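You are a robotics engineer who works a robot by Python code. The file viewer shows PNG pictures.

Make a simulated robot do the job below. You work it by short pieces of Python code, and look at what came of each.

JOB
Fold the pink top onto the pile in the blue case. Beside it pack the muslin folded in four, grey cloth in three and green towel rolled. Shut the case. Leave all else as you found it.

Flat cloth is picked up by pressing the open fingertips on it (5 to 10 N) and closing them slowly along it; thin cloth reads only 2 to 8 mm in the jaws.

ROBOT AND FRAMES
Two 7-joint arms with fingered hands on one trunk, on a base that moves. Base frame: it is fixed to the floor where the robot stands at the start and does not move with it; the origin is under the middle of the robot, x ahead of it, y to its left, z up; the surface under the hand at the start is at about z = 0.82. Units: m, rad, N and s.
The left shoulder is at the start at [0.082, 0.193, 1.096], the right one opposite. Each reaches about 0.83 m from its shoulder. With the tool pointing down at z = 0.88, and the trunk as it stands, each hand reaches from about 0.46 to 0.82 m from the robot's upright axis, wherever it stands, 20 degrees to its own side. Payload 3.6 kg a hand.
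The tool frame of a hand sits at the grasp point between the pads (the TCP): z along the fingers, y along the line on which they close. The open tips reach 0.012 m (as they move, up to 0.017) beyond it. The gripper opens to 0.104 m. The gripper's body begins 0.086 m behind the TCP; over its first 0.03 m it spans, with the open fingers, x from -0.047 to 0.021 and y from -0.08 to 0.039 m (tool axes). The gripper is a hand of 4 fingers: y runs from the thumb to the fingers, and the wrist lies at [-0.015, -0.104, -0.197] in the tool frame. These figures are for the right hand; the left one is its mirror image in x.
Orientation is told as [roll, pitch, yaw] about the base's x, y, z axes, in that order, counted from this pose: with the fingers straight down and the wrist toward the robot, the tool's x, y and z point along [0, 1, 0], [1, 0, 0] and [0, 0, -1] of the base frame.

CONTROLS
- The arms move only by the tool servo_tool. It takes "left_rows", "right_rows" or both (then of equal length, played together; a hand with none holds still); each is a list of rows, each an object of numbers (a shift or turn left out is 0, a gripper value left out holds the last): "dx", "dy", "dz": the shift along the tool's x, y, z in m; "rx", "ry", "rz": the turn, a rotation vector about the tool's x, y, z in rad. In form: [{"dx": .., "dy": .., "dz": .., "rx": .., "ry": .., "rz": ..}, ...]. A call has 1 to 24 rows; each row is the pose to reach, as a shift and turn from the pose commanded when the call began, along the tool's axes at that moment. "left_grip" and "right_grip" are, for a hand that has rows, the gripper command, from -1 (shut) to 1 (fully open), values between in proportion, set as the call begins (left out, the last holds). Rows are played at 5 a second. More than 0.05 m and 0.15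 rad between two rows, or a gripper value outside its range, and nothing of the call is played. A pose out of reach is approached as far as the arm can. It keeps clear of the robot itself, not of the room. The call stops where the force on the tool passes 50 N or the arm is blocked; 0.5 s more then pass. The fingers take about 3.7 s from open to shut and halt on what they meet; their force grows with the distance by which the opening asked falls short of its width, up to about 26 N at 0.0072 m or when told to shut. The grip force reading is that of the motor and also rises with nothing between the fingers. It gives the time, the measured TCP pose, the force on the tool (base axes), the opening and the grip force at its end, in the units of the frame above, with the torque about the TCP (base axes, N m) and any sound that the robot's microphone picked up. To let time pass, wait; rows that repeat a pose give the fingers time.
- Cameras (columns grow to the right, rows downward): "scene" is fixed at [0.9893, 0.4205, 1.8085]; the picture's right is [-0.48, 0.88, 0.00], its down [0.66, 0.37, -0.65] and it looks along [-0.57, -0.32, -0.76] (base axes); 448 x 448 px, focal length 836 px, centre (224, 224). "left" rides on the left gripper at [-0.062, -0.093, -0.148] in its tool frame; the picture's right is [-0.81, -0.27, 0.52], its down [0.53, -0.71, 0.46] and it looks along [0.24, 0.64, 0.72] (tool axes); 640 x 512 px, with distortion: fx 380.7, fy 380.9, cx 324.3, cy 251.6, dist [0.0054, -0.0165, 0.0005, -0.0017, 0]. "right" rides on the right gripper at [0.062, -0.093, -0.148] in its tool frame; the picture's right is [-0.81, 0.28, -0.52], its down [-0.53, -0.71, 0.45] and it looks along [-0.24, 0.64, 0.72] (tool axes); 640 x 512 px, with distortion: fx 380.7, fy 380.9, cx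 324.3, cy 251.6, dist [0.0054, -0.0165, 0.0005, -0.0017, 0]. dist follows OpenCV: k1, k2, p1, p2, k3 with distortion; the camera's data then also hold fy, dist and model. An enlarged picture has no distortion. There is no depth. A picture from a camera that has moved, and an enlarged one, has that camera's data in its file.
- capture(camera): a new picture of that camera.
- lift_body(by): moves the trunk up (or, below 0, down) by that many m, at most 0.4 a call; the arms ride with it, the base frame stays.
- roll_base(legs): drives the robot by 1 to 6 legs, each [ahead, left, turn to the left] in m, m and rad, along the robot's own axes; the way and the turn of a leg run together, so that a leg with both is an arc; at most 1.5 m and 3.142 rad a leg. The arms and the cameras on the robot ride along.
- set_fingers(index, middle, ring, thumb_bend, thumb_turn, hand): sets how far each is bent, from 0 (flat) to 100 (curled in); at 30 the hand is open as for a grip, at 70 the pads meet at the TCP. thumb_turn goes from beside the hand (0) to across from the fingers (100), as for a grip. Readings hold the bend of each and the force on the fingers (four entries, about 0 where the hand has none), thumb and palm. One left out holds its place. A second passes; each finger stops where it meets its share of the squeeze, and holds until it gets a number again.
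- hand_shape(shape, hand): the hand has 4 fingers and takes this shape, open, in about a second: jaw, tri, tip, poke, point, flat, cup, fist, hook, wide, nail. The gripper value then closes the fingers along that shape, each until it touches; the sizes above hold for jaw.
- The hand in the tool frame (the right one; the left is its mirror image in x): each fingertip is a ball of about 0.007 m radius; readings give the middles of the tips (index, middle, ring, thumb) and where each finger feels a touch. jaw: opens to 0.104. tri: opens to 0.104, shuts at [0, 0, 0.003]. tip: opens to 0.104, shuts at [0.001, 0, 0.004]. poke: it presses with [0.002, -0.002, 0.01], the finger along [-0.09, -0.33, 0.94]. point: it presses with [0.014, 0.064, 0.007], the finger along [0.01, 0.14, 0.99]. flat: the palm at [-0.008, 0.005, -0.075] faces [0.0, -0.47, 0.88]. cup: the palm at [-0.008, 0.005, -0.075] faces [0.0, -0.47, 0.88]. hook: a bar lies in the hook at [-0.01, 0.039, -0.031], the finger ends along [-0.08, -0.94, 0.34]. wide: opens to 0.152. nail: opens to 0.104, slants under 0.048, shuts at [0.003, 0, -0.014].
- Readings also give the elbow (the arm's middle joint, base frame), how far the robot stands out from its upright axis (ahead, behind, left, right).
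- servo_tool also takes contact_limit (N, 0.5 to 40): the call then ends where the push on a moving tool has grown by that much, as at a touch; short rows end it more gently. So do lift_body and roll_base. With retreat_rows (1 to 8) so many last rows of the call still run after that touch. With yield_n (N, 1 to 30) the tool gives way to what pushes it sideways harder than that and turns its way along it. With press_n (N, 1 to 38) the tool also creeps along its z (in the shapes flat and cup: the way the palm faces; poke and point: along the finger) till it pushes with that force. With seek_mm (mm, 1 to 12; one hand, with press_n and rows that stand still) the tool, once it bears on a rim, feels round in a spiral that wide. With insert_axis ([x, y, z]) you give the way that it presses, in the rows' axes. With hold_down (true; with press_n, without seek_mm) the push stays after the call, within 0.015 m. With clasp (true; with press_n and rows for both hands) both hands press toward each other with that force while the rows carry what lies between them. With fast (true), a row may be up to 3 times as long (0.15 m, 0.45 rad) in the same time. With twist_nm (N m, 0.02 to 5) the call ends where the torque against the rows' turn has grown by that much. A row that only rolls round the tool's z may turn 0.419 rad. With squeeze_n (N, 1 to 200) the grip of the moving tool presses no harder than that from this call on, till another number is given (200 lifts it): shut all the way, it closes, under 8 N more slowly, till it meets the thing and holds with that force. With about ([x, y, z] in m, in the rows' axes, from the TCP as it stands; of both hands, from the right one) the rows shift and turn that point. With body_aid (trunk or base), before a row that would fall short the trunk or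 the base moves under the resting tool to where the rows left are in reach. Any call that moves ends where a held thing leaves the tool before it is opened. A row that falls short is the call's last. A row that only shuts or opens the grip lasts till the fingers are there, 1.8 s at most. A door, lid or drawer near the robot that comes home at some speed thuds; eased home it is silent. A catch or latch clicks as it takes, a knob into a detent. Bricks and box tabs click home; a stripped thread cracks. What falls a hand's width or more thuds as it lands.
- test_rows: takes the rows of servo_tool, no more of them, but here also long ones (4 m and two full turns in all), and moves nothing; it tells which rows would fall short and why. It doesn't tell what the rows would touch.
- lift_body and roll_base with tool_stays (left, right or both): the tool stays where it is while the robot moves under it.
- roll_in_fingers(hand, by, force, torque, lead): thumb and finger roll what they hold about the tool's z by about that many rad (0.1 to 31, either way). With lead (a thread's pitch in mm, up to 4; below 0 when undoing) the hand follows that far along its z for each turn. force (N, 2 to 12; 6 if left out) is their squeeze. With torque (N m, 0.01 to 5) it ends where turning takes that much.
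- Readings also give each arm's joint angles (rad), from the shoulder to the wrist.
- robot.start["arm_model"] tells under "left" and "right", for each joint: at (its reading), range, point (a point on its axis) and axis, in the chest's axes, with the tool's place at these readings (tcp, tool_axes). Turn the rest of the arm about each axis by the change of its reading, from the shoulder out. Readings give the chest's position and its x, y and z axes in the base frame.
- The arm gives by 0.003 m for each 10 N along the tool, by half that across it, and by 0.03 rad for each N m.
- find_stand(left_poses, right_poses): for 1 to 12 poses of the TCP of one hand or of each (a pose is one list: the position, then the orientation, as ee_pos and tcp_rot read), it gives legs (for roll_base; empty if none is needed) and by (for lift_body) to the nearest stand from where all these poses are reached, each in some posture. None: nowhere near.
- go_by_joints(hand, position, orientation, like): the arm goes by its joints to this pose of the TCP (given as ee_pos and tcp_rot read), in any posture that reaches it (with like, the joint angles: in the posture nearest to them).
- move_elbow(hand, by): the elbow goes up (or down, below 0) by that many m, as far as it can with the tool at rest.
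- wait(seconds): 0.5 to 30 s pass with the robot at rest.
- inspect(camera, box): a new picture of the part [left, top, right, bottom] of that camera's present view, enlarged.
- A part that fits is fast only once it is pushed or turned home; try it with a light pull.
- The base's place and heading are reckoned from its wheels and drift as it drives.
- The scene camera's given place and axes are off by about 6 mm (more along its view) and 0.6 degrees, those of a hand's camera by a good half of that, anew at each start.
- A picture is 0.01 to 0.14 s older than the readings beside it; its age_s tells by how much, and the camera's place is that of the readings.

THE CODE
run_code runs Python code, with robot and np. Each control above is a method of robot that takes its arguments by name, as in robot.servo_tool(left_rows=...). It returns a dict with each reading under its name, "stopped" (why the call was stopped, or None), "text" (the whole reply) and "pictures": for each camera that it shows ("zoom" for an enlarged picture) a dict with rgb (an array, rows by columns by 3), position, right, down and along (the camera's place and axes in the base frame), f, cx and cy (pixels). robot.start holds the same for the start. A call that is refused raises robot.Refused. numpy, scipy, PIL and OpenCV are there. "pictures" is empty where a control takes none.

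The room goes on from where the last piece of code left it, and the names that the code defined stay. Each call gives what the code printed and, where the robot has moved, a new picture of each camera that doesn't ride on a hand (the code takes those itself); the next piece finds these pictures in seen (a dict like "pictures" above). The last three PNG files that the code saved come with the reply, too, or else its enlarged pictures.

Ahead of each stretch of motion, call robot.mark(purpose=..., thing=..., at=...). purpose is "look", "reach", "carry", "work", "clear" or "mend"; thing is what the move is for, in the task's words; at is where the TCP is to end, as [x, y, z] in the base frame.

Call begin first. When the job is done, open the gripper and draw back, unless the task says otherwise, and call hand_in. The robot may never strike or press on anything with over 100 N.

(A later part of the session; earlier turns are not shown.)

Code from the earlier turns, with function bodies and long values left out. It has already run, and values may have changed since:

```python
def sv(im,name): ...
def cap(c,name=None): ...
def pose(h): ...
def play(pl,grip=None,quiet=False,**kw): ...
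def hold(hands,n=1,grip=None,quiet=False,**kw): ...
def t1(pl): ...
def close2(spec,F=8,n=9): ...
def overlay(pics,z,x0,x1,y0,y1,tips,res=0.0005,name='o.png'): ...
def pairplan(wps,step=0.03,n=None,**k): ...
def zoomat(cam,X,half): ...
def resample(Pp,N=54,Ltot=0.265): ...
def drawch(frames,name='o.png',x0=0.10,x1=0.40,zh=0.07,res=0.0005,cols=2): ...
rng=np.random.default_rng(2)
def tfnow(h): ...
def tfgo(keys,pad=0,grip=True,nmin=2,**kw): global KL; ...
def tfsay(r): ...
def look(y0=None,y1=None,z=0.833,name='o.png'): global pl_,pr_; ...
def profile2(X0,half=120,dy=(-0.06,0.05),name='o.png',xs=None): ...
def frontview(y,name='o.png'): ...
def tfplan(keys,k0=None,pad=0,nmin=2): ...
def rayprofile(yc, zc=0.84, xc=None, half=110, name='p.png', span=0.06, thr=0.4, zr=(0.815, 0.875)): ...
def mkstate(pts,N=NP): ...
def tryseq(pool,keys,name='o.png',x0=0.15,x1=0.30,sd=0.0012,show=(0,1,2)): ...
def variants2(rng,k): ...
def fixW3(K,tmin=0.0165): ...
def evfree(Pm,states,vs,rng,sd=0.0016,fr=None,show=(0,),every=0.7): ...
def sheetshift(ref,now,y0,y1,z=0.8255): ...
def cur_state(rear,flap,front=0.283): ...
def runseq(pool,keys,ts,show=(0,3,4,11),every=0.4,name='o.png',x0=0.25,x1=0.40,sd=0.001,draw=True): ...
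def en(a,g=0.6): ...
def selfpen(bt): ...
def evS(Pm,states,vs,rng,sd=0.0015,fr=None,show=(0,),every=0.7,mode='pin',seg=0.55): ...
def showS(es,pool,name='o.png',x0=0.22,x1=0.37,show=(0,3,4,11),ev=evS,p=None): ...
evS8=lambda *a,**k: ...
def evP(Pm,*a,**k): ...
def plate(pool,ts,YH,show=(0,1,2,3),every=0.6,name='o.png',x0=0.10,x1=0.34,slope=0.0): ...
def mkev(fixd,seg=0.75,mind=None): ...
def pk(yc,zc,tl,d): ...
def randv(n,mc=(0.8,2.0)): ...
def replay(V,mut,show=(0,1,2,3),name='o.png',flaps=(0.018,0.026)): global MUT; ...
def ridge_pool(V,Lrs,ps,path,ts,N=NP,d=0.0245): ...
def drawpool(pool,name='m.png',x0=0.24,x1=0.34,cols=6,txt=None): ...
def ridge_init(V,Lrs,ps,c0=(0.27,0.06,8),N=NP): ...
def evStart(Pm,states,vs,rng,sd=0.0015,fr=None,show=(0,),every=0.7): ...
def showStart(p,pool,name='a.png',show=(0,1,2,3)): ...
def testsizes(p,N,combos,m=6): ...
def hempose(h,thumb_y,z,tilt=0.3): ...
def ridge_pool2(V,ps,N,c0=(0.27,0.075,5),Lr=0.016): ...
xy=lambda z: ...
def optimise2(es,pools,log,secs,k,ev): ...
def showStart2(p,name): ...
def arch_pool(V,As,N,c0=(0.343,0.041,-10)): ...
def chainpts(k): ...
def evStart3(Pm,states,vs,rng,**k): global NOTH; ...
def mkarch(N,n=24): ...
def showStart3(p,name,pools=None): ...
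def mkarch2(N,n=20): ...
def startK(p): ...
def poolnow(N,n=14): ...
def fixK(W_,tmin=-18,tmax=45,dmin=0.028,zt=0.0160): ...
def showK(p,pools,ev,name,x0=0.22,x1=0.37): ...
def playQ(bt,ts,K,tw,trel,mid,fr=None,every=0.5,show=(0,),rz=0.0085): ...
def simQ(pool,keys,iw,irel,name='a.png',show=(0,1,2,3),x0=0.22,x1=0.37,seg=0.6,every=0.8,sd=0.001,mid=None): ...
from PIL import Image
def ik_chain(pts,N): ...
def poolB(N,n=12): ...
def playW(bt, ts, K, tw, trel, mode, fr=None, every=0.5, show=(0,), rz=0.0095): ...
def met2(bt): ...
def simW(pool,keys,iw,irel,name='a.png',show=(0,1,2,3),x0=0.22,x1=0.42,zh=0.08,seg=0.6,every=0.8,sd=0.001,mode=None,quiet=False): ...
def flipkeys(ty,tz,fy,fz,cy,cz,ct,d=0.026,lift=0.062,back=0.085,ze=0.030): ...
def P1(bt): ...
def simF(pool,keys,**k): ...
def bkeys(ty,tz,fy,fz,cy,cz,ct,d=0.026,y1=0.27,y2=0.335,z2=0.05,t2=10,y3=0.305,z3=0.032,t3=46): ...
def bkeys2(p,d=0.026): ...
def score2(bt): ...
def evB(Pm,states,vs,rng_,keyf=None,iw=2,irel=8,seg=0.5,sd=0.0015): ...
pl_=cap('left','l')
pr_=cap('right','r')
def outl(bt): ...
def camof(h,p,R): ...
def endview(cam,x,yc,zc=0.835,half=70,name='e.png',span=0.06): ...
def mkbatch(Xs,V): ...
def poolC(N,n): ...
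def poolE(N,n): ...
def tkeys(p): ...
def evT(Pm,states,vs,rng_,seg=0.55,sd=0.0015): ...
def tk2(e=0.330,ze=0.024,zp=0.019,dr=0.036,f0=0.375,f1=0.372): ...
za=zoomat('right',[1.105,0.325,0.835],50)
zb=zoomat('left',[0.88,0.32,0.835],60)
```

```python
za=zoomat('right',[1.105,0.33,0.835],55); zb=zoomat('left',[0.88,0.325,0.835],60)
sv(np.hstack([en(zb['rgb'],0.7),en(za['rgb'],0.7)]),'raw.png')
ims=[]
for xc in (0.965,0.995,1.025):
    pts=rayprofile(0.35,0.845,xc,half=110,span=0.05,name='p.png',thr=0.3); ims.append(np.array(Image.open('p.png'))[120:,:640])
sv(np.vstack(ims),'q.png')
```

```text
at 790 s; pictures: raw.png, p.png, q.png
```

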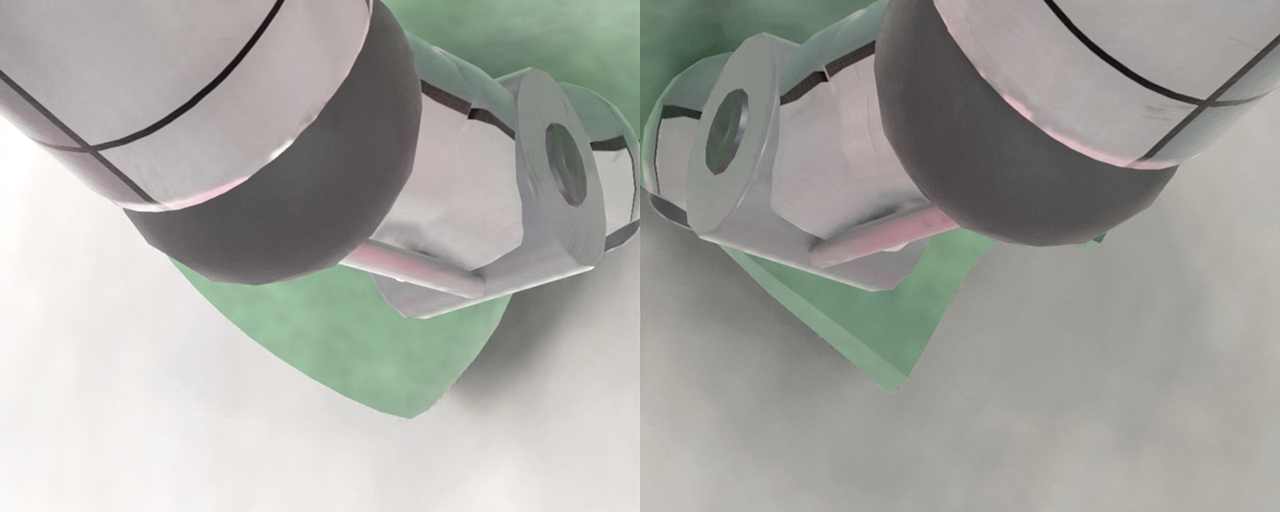

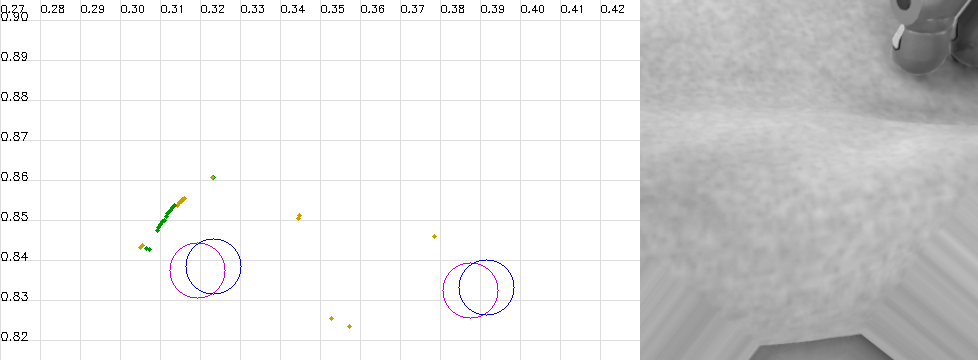

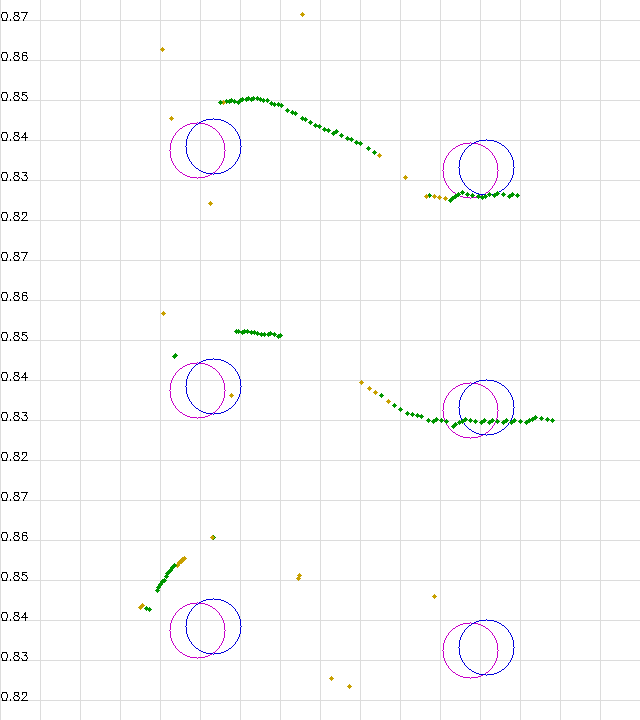

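```python
r=tfgo([(0.322,0.0160,0.405,0.0104)],pad=0)
look(0.27,0.48,z=0.834)
ims=[]
for xc in (0.965,0.995,1.02):
    pts=rayprofile(0.35,0.845,xc,half=120,span=0.05,name='p.png',thr=0.3); ims.append(np.array(Image.open('p.png'))[140:,:640])
sv(np.vstack(ims),'q.png'); sv(np.hstack([en(pl_['rgb'],0.8),en(pr_['rgb'],0.8)]),'raw.png'); look(0.27,0.48,z=0.834,name='o2.png'); sv(np.vstack(ims),'q2.png');sv(np.hstack([en(pl_['rgb'],0.8),en(pr_['rgb'],0.8)]),'raw2.png')
```

```text
t=790.5 stop=None
  left [0.3194 0.0162 0.4017 0.0107] tilt -3 F [-0.1, 0.0, 0.2] w 0.0691 gf 0.0
  right [0.325  0.0154 0.4067 0.01  ] tilt -3 F [0.2, -0.1, 0.9] w 0.0689 gf 0.1
at 791 s; pictures: scene, o2.png, q2.png, raw2.png
```

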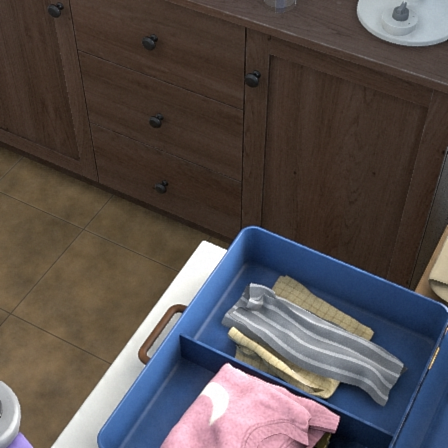

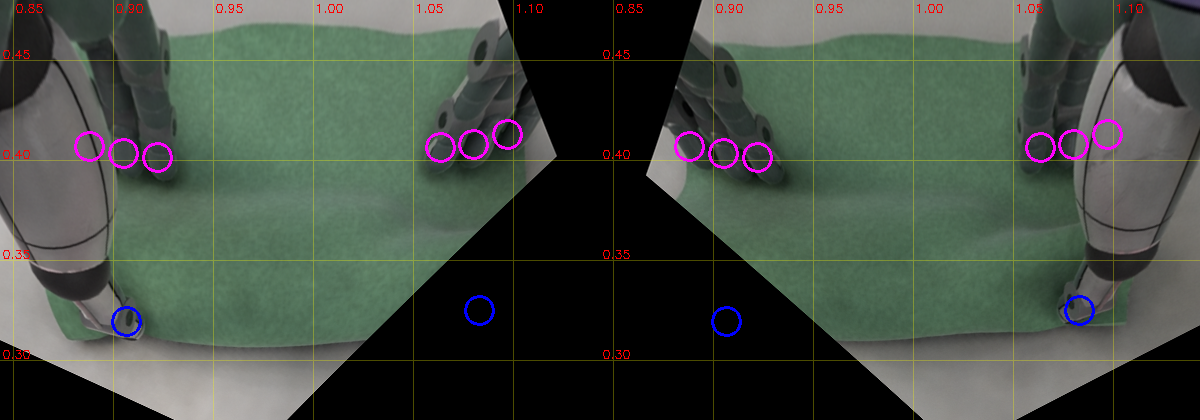

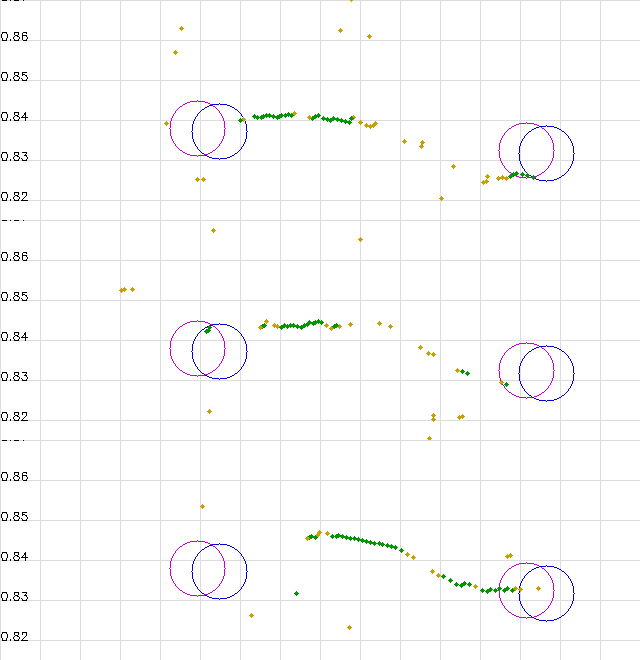

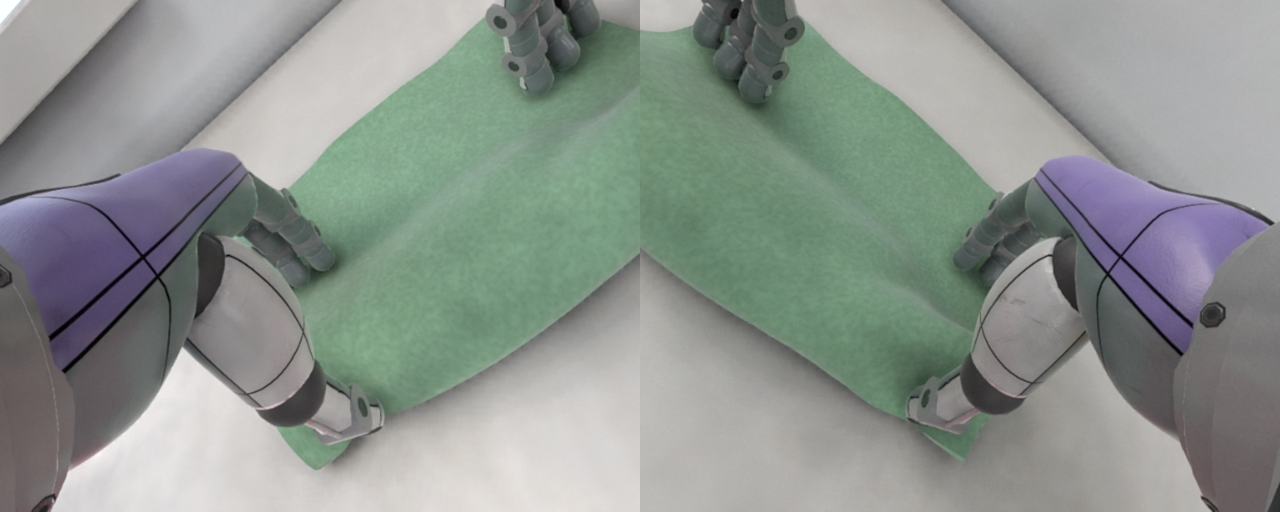

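```python
ptsW=[(0.56,0.00275),(0.392,0.00275),(0.370,0.0145),(0.355,0.0175),(0.320,0.014),(0.305,0.0035),(0.3225,0.00275),(0.358,0.00275),(0.375,0.006),(0.359,0.0115),(0.342,0.009)]
def poolW(N,n):
    V=randv(n,(0.4,1.2)); Xs=[]
    for v in V:
        if N==31: v['aa']=rng.uniform(0,0.5); v['c']=rng.uniform(0.0125,0.015)*(1+0.2*v['aa'])
        else: v['aa']=rng.uniform(0.5,1.0); v['c']=0.0115+0.004*v['aa']+rng.uniform(-0.0005,0.001)
        Xs.append(resample(np.array(ptsW),N))
    bt=mkbatch(Xs,V); bt.run(0.6)
    return [((bt.X(b),None,None),V[b]) for b in range(n) if bt.turns()[b]>0.8]
PW31=poolW(31,16); PW33=poolW(33,12)
def pullsim(pool,path,node=3,v=0.08,name=None,show=(0,1,2,3),x0=0.28,x1=0.54,zh=0.06,dz=None,every=None,ret=False):
    bt=mkbatch([p[0][0] for p in pool],[p[1] for p in pool]); z0=bt.Z[:,node].copy(); pp=np.array([complex(*q) for q in path]); off=np.zeros(bt.n,complex) if dz is None else dz
    P_=np.vstack([z0[None],pp[:,None]+off[None]]); tt=np.r_[0,np.cumsum(np.abs(np.diff(P_.mean(1)))/v)]; fr=[]; bt.k=0; t=0
    def snap(lab): fr.extend([(bt.X(b),[],lab) for b in show])
    for j in range(len(pp)):
        n=int((tt[j+1]-tt[j])/bt.dt); vv=(P_[j+1]-P_[j])/(n*bt.dt)
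        for i in range(n): bt.step(); bt.Z[:,node]=P_[j]+vv*(i+1)*bt.dt; bt.V[:,node]=vv
        snap('%d'%j)
    bt.run(0.8); snap('end')
    if name: drawch(fr,name,x0=x0,x1=x1,zh=zh,cols=len(show),res=0.0008)
    return bt
def arc(Lf,yc=0.340,ths=(80,62,45,28),end=None,sh=0.0):
    p=[(0.41,0.07),(0.37,0.125)]+[(yc+(Lf-sh*(80-t)/70)*np.cos(np.radians(t)),0.003+(Lf-sh*(80-t)/70)*np.sin(np.radians(t))) for t in ths]
    return p+[(yc+(Lf-sh)*np.cos(np.radians(10)),0.03)]
for Lf in (0.150,0.158,0.166,0.174,0.182):
    for sh in (0.0,0.012):
        s=''
        for pool in (PW31,PW33):
            bt=pullsim(pool,arc(Lf,sh=sh)); p1=P1(bt); s+=' | P1 %s turn min %.2f med %.2f'%(np.percentile(p1,[10,50,90]).round(),bt.turns().min(),np.median(bt.turns()))
        print(Lf,sh,s)
bt=pullsim(PW31,arc(0.166,sh=0.006),name='a.png')
```

```text
0.15 0.0  | P1 [86. 86. 86.] turn min 1.07 med 1.07 | P1 [ 80. 105. 146.] turn min 0.50 med 0.75
0.15 0.012  | P1 [86. 86. 87.] turn min 1.05 med 1.07 | P1 [ 85. 116. 148.] turn min 0.50 med 0.75
0.158 0.0  | P1 [86. 86. 86.] turn min 1.07 med 1.07 | P1 [ 71.  96. 116.] turn min 0.50 med 0.75
0.158 0.012  | P1 [86. 86. 86.] turn min 1.07 med 1.07 | P1 [ 72. 103. 125.] turn min 0.44 med 0.50
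0.166 0.0  | P1 [85. 86. 86.] turn min 1.07 med 1.07 | P1 [ 71.  88. 102.] turn min -0.03 med 0.50
0.166 0.012  | P1 [85. 86. 86.] turn min 1.07 med 1.07 | P1 [ 71.  84. 110.] turn min 0.50 med 0.75
0.174 0.0  | P1 [76. 84. 88.] turn min -0.04 med 0.94 | P1 [80. 92. 98.] turn min -0.05 med 0.50
0.174 0.012  | P1 [80. 86. 87.] turn min 0.92 med 1.07 | P1 [ 71.  90. 106.] turn min -0.05 med 0.50
0.182 0.0  | P1 [80. 87. 88.] turn min -0.04 med 0.50 | P1 [ 84.  91. 109.] turn min -0.06 med 0.50
0.182 0.012  | P1 [78. 87. 88.] turn min -0.00 med 1.00 | P1 [90. 93. 95.] turn min -0.07 med 0.50
at 791 s; pictures: a.png
```

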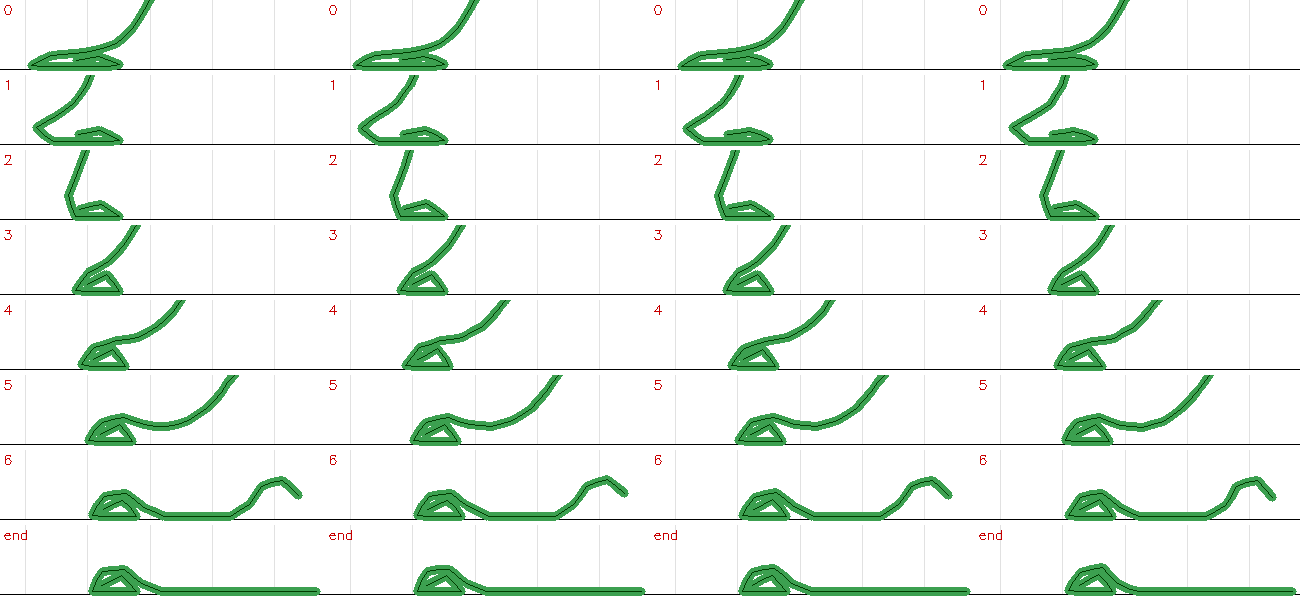

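```python
ptsR=[(0.02,0.00275),(0.352,0.00275),(0.356,0.0200),(0.3385,0.0215),(0.325,0.0100)]
def poolR(N,n):
    V=randv(n,(0.4,1.2)); 
    for v in V:
        if N==31: v['aa']=rng.uniform(0,0.5); v['c']=rng.uniform(0.012,0.017)
        else: v['aa']=rng.uniform(0.0,1.0); v['c']=rng.uniform(0.011,0.016)
    bt=mkbatch([resample(np.array(ptsR),N)]*n,V); bt.run(1.2)
    ok=[b for b in range(n) if bt.turns()[b]>0.42]; print(len(ok),[(round(V[b]['c'],4),round(V[b]['aa'],1),round(bt.Z[b].imag.max(),3)) for b in ok[:12]])
    return [((bt.X(b),None,None),V[b]) for b in ok]
PR31=poolR(31,24); PR33=poolR(33,24)
def arc0(Lf,yc=0.336,ths=(100,80,62,45,28),sh=0.0):
    return [(0.17,0.07),(0.24,0.12)]+[(yc+(Lf-sh*(100-t)/90)*np.cos(np.radians(t)),0.003+(Lf-sh*(100-t)/90)*np.sin(np.radians(t))) for t in ths]+[(yc+(Lf-sh)*np.cos(np.radians(10)),0.03)]
for Lf in (0.128,0.136,0.144,0.150,0.158,0.166):
    s=''
    for pool,f in ((PW31,arc),(PR31[:12],arc0),(PR33[:12],arc0)):
        bt=pullsim(pool,f(Lf,sh=0.0),v=0.1); p1=P1(bt); s+=' | P1 %s ok %.2f'%(np.percentile(p1,[10,50,90]).round(),(bt.turns()>0.8).mean())
    print(Lf,s)
bt=pullsim(PR31,arc0(0.152),name='a.png'); bt=pullsim(PR33,arc0(0.152),name='b.png')
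```

```text
24 [(0.0152, 0.1, np.float64(0.019)), (0.0145, 0.1, np.float64(0.012)), (0.016, 0.4, np.float64(0.012)), (0.0132, 0.0, np.float64(0.012)), (0.0123, 0.1, np.float64(0.012)), (0.0139, 0.1, np.float64(0.012)), (0.0126, 0.4, np.float64(0.011)), (0.015, 0.0, np.float64(0.012)), (0.0121, 0.4, np.float64(0.011)), (0.017, 0.1, np.float64(0.019)), (0.0141, 0.0, np.float64(0.019)), (0.0122, 0.3, np.float64(0.01))]
24 [(0.0141, 0.8, np.float64(0.011)), (0.0129, 0.3, np.float64(0.013)), (0.0129, 0.2, np.float64(0.014)), (0.0157, 0.4, np.float64(0.016)), (0.0139, 0.1, np.float64(0.015)), (0.0139, 0.9, np.float64(0.009)), (0.0132, 1.0, np.float64(0.009)), (0.0128, 0.6, np.float64(0.011)), (0.0146, 0.1, np.float64(0.016)), (0.0155, 0.5, np.float64(0.016)), (0.0125, 0.4, np.float64(0.012)), (0.0151, 0.4, np.float64(0.016))]
0.128  | P1 [108. 109. 109.] ok 1.00 | P1 [ 86.  86. 109.] ok 0.83 | P1 [72. 88. 94.] ok 0.00
0.136  | P1 [108. 109. 109.] ok 1.00 | P1 [86. 86. 86.] ok 0.50 | P1 [71. 84. 98.] ok 0.08
0.144  | P1 [86. 86. 86.] ok 1.00 | P1 [85. 86. 86.] ok 0.50 | P1 [71. 86. 90.] ok 0.00
0.15  | P1 [86. 86. 86.] ok 1.00 | P1 [84. 86. 86.] ok 0.50 | P1 [71. 82. 89.] ok 0.00
0.158  | P1 [86. 86. 86.] ok 1.00 | P1 [83. 85. 88.] ok 0.42 | P1 [71. 81. 93.] ok 0.00
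0.166  | P1 [85. 86. 86.] ok 1.00 | P1 [72. 84. 88.] ok 0.08 | P1 [ 71.  82. 106.] ok 0.00
at 791 s; pictures: a.png, b.png
```

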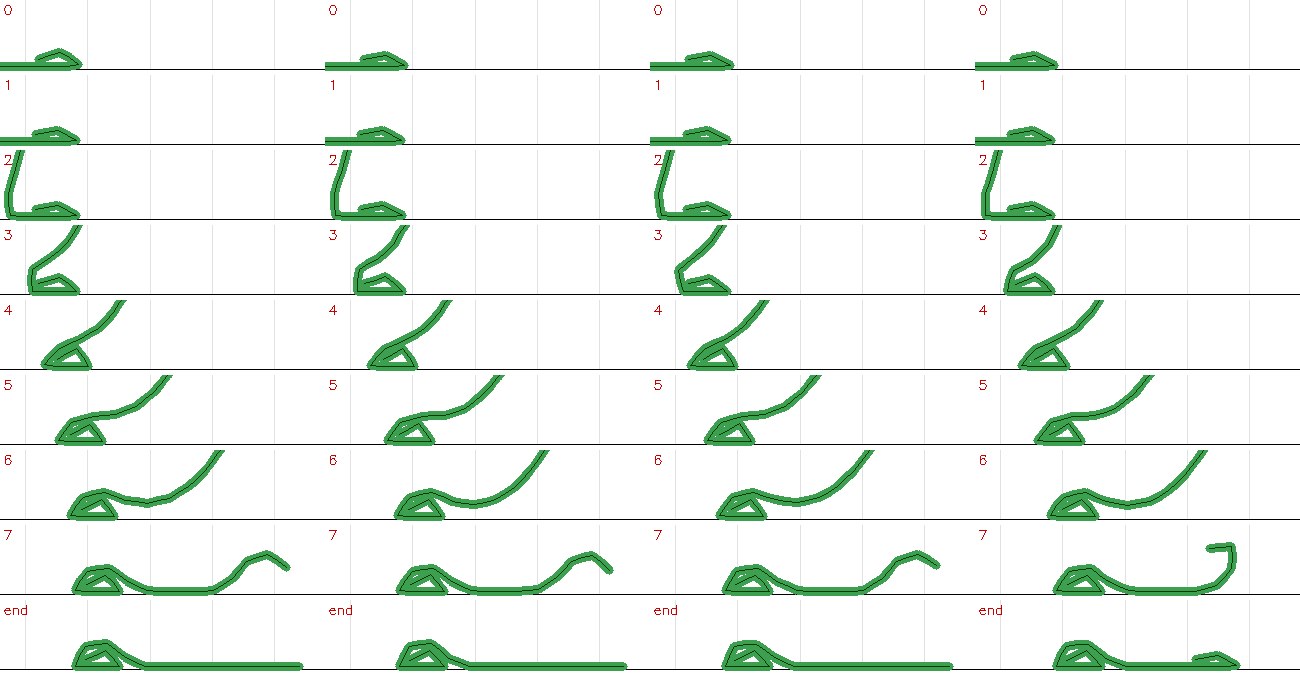

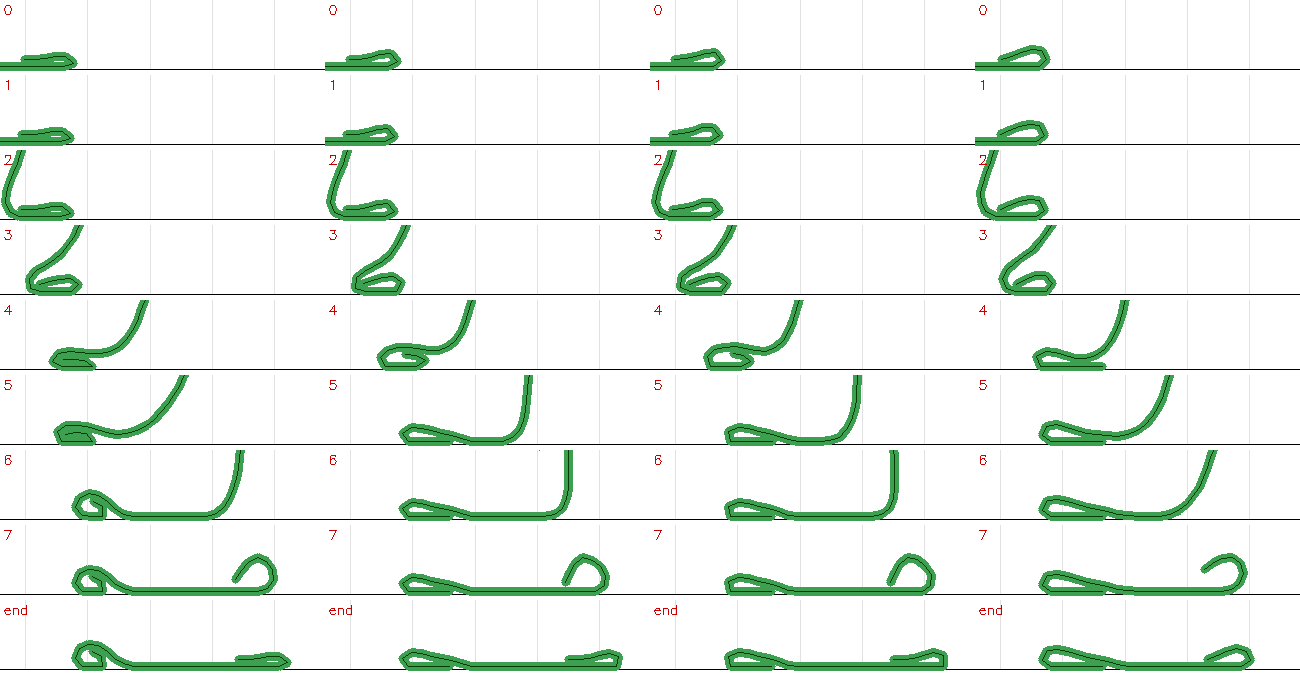

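```python
def coreturn(bt,k0=8):
    E=np.diff(bt.Z[:,k0:],axis=1); return np.angle(E[:,1:]*E[:,:-1].conj()).sum(1)/2/np.pi
def arc2(L0,L1,th0,yc=0.340):
    ths=np.linspace(th0,12,6); Ls=np.interp(ths,[12,45,th0],[L1,L1+(L0-L1)*0.15,L0])
    return [(0.40,0.07),(yc+0.125*np.cos(np.radians(th0))+0.012,0.125)]+[(yc+L*np.cos(np.radians(t)),0.003+L*np.sin(np.radians(t))) for t,L in zip(ths,Ls)]
PWb=[p for p in poolW(33,30)]
bt=pullsim(PWb,[(0.40,0.07),(0.35,0.125),(0.34,0.135)]); 
def freeok(pool):
    bt=mkbatch([resample(np.array([(0.02,0.00275),(0.358,0.00275),(0.375,0.006),(0.359,0.0115),(0.342,0.009)]),len(pool[0][0][0]))]*len(pool),[p[1] for p in pool]); bt.run(1.0); return bt.turns()>0.4
PWs=[p for p,o in zip(PWb,freeok(PWb)) if o]; print(len(PWs))
for th0 in (80,95):
  for L0 in (0.150,0.160,0.168):
    for L1 in (0.135,0.145,0.155):
        s=''
        for pool in (PW31[:10],PWs[:10]):
            dz=(rng.normal(0,0.003,len(pool))+1j*rng.normal(0,0.003,len(pool)))
            bt=pullsim(pool,arc2(L0,L1,th0),v=0.12,dz=dz); p1=P1(bt); ok=coreturn(bt)>0.8; s+=' | P1 %s ok %.1f'%(np.percentile(p1[ok],[10,50,90]).round() if ok.any() else None,ok.mean())
        print(th0,L0,L1,s)
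```

```text
28
80 0.15 0.135  | P1 [86. 89. 95.] ok 1.0 | P1 [85. 92. 99.] ok 0.8
80 0.15 0.145  | P1 [86. 86. 86.] ok 1.0 | P1 [80. 85. 88.] ok 0.8
80 0.15 0.155  | P1 [86. 86. 86.] ok 1.0 | P1 [71. 72. 89.] ok 0.5
80 0.16 0.135  | P1 [86. 86. 94.] ok 1.0 | P1 [86. 86. 91.] ok 0.6
80 0.16 0.145  | P1 [86. 86. 86.] ok 1.0 | P1 [80. 84. 86.] ok 0.6
80 0.16 0.155  | P1 [86. 86. 86.] ok 1.0 | P1 [71. 77. 86.] ok 0.6
80 0.168 0.135  | P1 [86. 86. 86.] ok 1.0 | P1 [84. 85. 86.] ok 0.6
80 0.168 0.145  | P1 [86. 86. 86.] ok 1.0 | P1 [77. 80. 84.] ok 0.8
80 0.168 0.155  | P1 [86. 86. 86.] ok 1.0 | P1 [71. 80. 85.] ok 0.7
95 0.15 0.135  | P1 [ 86.  86. 109.] ok 1.0 | P1 [86. 96. 99.] ok 1.0
95 0.15 0.145  | P1 [86. 86. 86.] ok 1.0 | P1 [78. 85. 89.] ok 0.9
95 0.15 0.155  | P1 [86. 86. 86.] ok 1.0 | P1 [71. 72. 86.] ok 0.8
95 0.16 0.135  | P1 [ 86.  86. 106.] ok 1.0 | P1 [84. 88. 90.] ok 1.0
95 0.16 0.145  | P1 [86. 86. 86.] ok 1.0 | P1 [76. 82. 86.] ok 1.0
95 0.16 0.155  | P1 [86. 86. 86.] ok 1.0 | P1 [71. 75. 85.] ok 0.8
95 0.168 0.135  | P1 [86. 86. 93.] ok 1.0 | P1 [83. 86. 92.] ok 0.9
95 0.168 0.145  | P1 [86. 86. 86.] ok 1.0 | P1 [76. 81. 84.] ok 0.6
95 0.168 0.155  | P1 [86. 86. 86.] ok 1.0 | P1 [71. 74. 85.] ok 0.6
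at 791 s; pictures: none, as the robot has not moved
```

```python
robot.mark(purpose='work',thing='green towel',at=[0.911,0.298,0.838])
r=tfgo([(0.323,0.0132,0.406,0.0098),(0.258,0.0132,0.341,0.0098)],pad=0,grip=False)
look(0.21,0.42,z=0.834)
sv(np.hstack([en(pl_['rgb'],0.8),en(pr_['rgb'],0.8)]),'raw.png')
```

```text
t=792.8 stop=None
  left [0.2556 0.014  0.3381 0.0107] tilt -1 F [0.1, 0.4, 0.6] w 0.0693 gf 0.1
  right [0.2612 0.0129 0.3431 0.01  ] tilt -1 F [0.2, 0.4, 1.0] w 0.0693 gf 0.2
at 793 s; pictures: scene, r.png, o.png, raw.png
```

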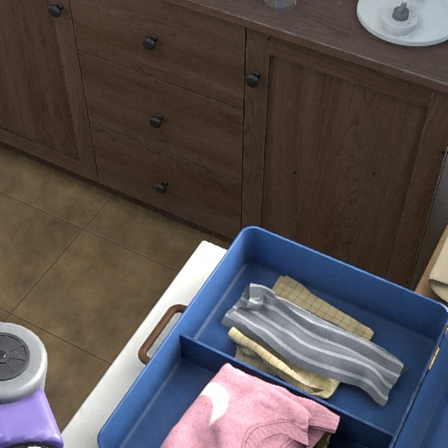

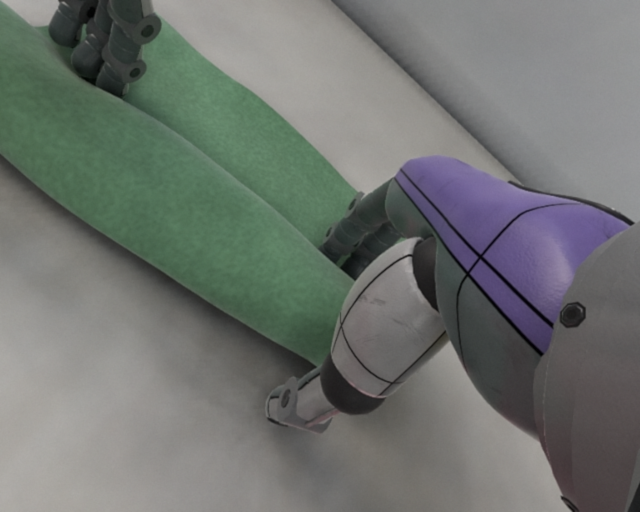

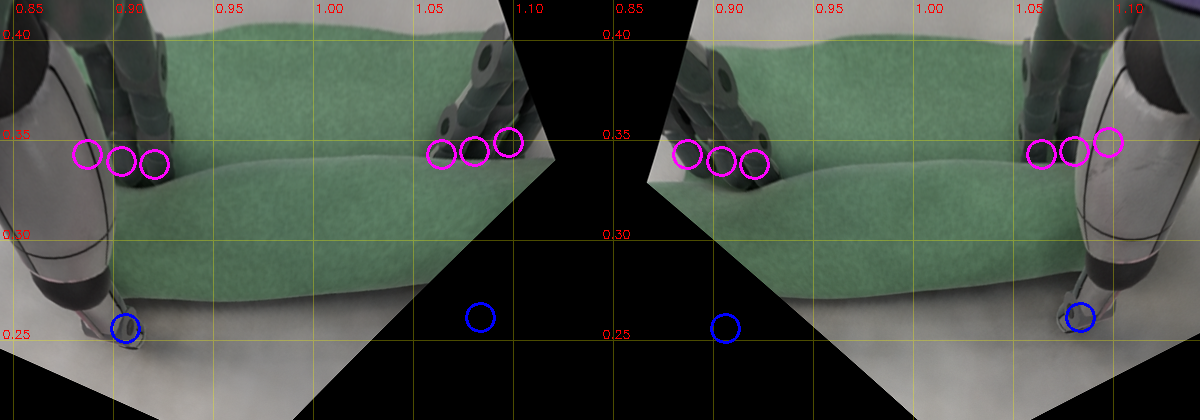

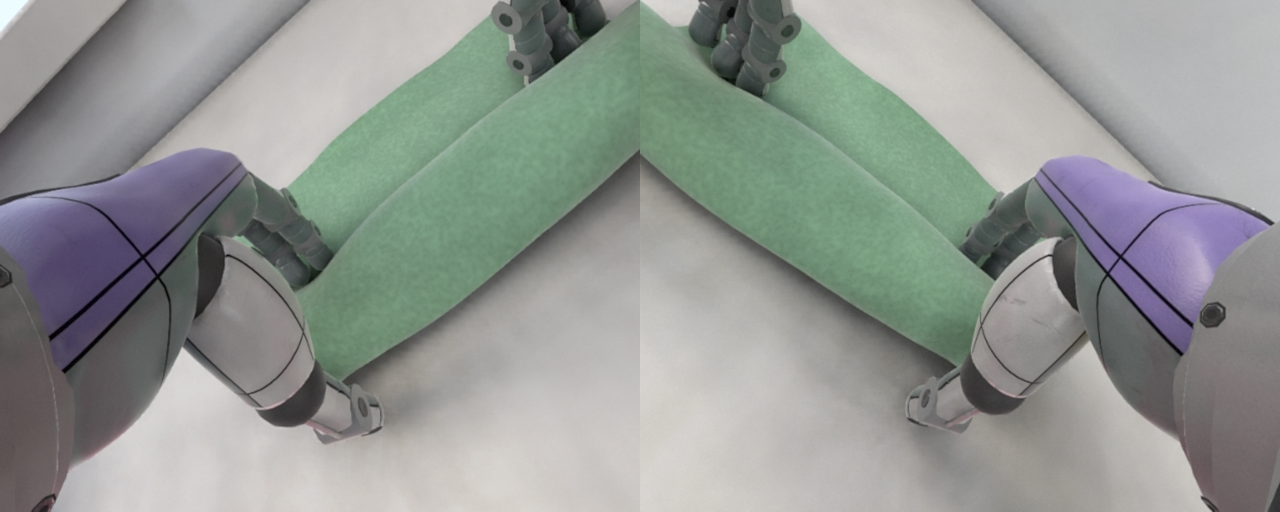

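```python
robot.mark(purpose='reach',thing='green towel',at=[0.911,0.379,0.836])
KL=(0.258,0.0135,0.341,0.0103)
r=tfgo([(0.264,0.030,0.346,0.027),(0.295,0.050,0.362,0.048),(0.356,0.040,0.401,0.040)],pad=0)
look(0.26,0.45,z=0.827)
sv(np.hstack([en(pl_['rgb'],0.8),en(pr_['rgb'],0.8)]),'raw.png')
```

```text
t=795.8 stop=None
  left [0.354  0.0397 0.3973 0.0399] tilt 1 F [-0.2, 0.2, 0.4] w 0.0297 gf 0.0
  right [0.3576 0.0396 0.4028 0.04  ] tilt 1 F [0.2, 0.5, 0.9] w 0.0290 gf 0.1
at 796 s; pictures: scene, r.png, o.png, raw.png
```

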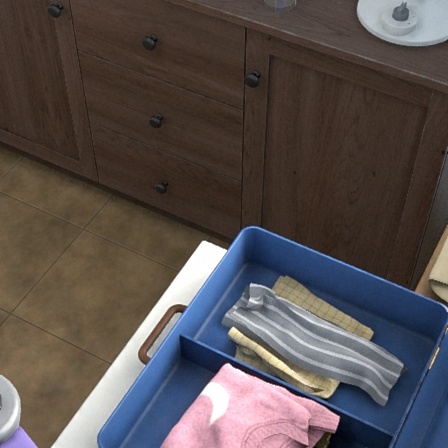

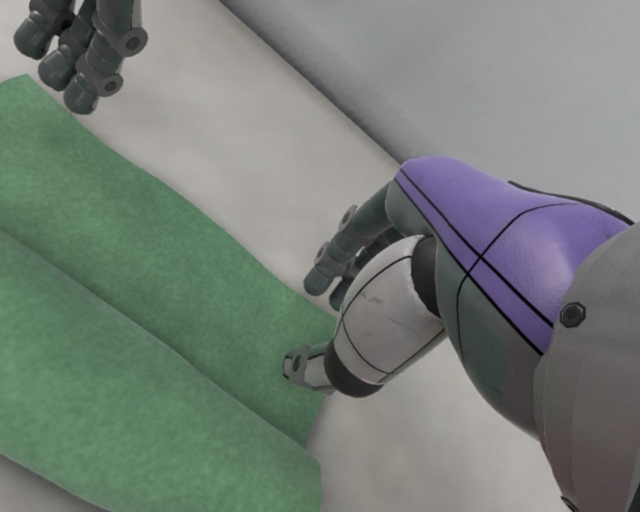

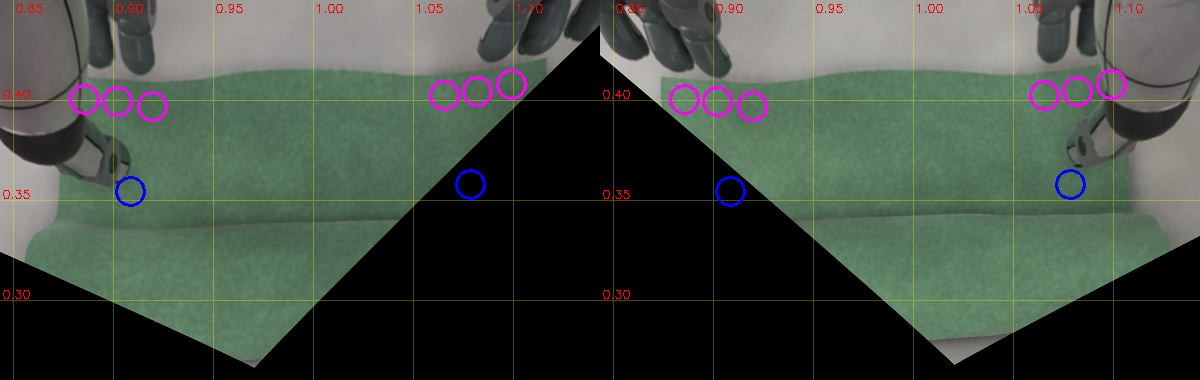

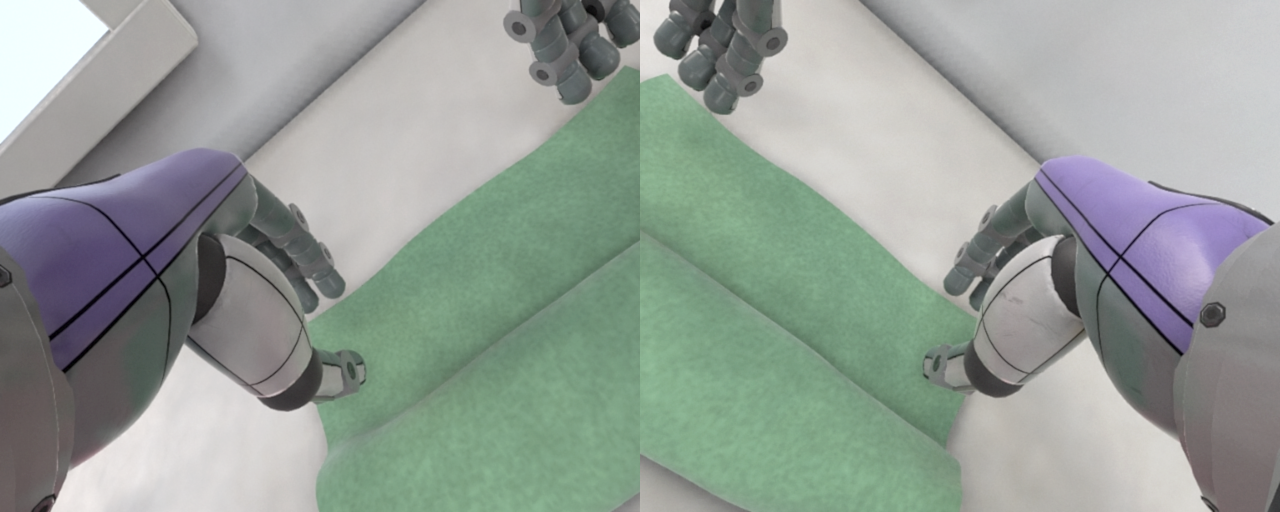

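```python
pts=rayprofile(0.31,0.845,0.995,half=120,span=0.05,name='p.png',thr=0.35)
r=tfgo([(0.3635,0.020,0.4085,0.020),(0.3635,0.0110,0.4085,0.0110)],pad=0,grip=False)
r=hold(['left','right'],n=4,press_n=8,quiet=True); tfsay(r)
robot.mark(purpose='work',thing='green towel',at=[0.911,0.43,0.852])
r=close2({'left':0.0,'right':0.0},F=8,n=9); tfsay(r)
pl_=cap('left','l'); pr_=cap('right','r'); sv(np.hstack([en(pl_['rgb'],0.8),en(pr_['rgb'],0.8)]),'raw.png'); sv(np.array(Image.open('p.png')),'q.png')
```

```text
t=797.0 stop=None
  left [0.3619 0.0115 0.4052 0.0117] tilt 1 F [-0.2, 0.1, 0.2] w 0.0297 gf 0.0
  right [0.3649 0.011  0.4101 0.0114] tilt 1 F [0.5, 1.0, 0.5] w 0.0293 gf 0.1
t=798.3 stop=None
  left [0.3629 0.0097 0.405  0.0092] tilt 1 F [-0.3, 0.6, 7.1] w 0.0306 gf 0.1
  right [0.3662 0.0085 0.4097 0.0087] tilt 1 F [0.8, 1.7, 6.9] w 0.0315 gf 0.2
t=802.2 stop=None
 left pos=[0.9123 0.3842 0.835 ] rot=[ 0.1 -1.5 83.6] F=[0.2, -0.9, 8.0] w=0.0000 gf=25.5 ff=[0.0, 0.0, 0.0, 0.0, 0.1, 0.0]
 right pos=[1.0751 0.3882 0.8342] rot=[-0.1 -1.5 99.7] F=[0.6, 0.0, 8.1] w=0.0000 gf=25.9 ff=[0.0, 0.0, 0.0, 0.0, 0.0, 0.0]
t=802.2 stop=None
  left [0.3733 0.01   0.3866 0.0085] tilt 1 F [0.2, -0.9, 8.0] w 0.0000 gf 25.5
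  right [0.377  0.0095 0.3914 0.0084] tilt 1 F [0.6, 0.0, 8.1] w 0.0000 gf 25.9
at 802 s; pictures: scene, r.png, raw.png, q.png
```

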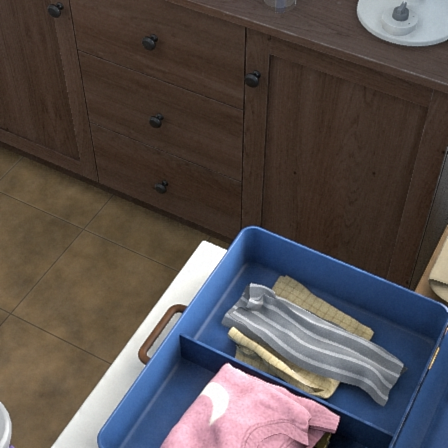

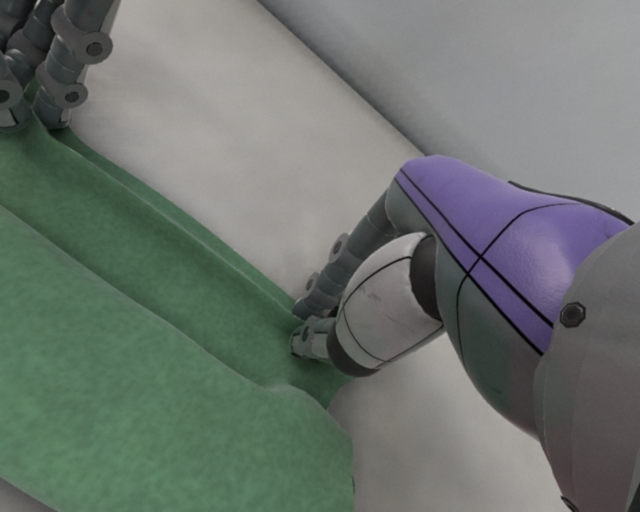

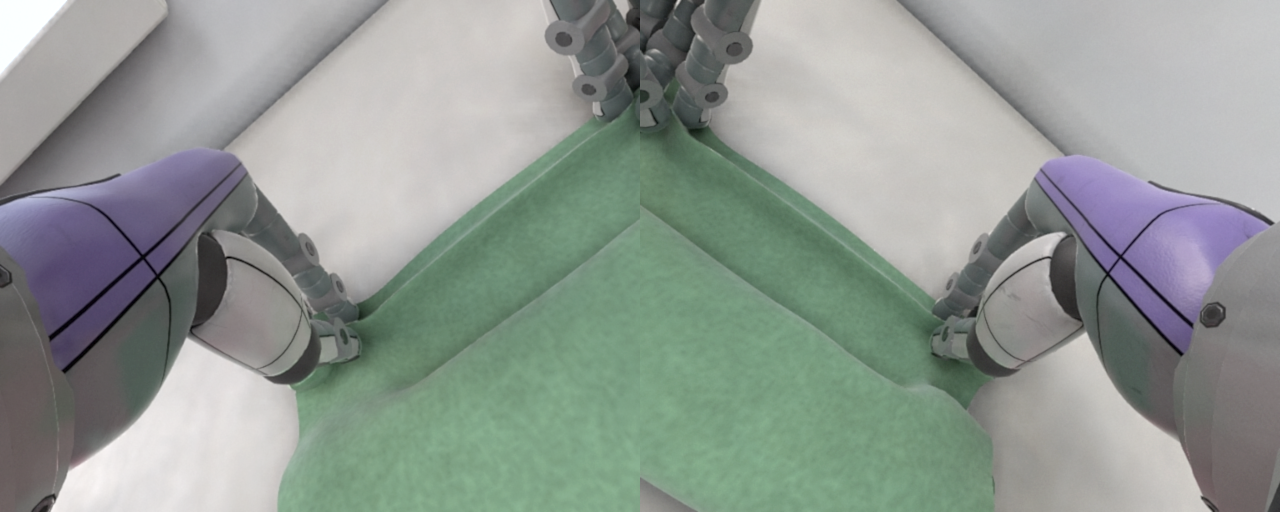

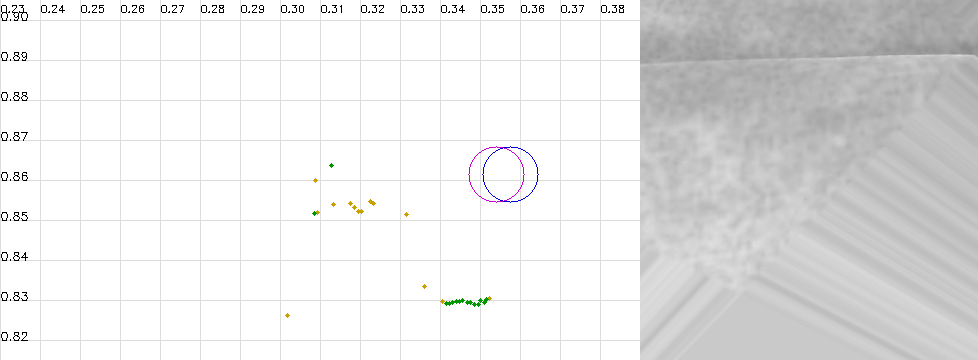

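```python
a0,_=pose('left'); b0,_=pose('right'); L0=np.linalg.norm(b0-a0); XR=(a0[0]+b0[0])/2; print(L0,XR)
pl=pairplan([([XR,0.378,0.862],1.5,L0+0.001,1,8),([XR,0.350,0.905],2,L0+0.002,0,8),([XR,0.305,0.950],2,L0+0.002,-2,8)],step=0.02); print(t1(pl),len(pl['left']))
r=play(pl)
pl_=cap('left','l'); pr_=cap('right','r'); sv(np.hstack([en(pl_['rgb'],0.8),en(pr_['rgb'],0.8)]),'raw.png')
overlay([pl_,pr_],0.825,XR-0.16,XR+0.16,0.22,0.40,[],res=0.0005,name='o.png')
```

```text
0.16285109763216207 0.9937
['every row is in reach'] 9
t=804.5 stop=None
 left pos=[0.9106 0.3029 0.945 ] rot=[ 0.   2.2 83.9] F=[2.3, 0.7, 0.0] w=0.0000 gf=25.9 ff=[0.0, 0.0, 0.0, 0.1, 0.1, 0.1]
 right pos=[1.077  0.3087 0.945 ] rot=[  0.5   1.9 100. ] F=[-2.2, 0.5, 0.4] w=0.0000 gf=25.6 ff=[0.0, 0.0, 0.0, 0.1, 0.0, 0.0]
  !! left off by 0.005
  !! right off by 0.005
at 805 s; pictures: scene, r.png, raw.png, o.png
```

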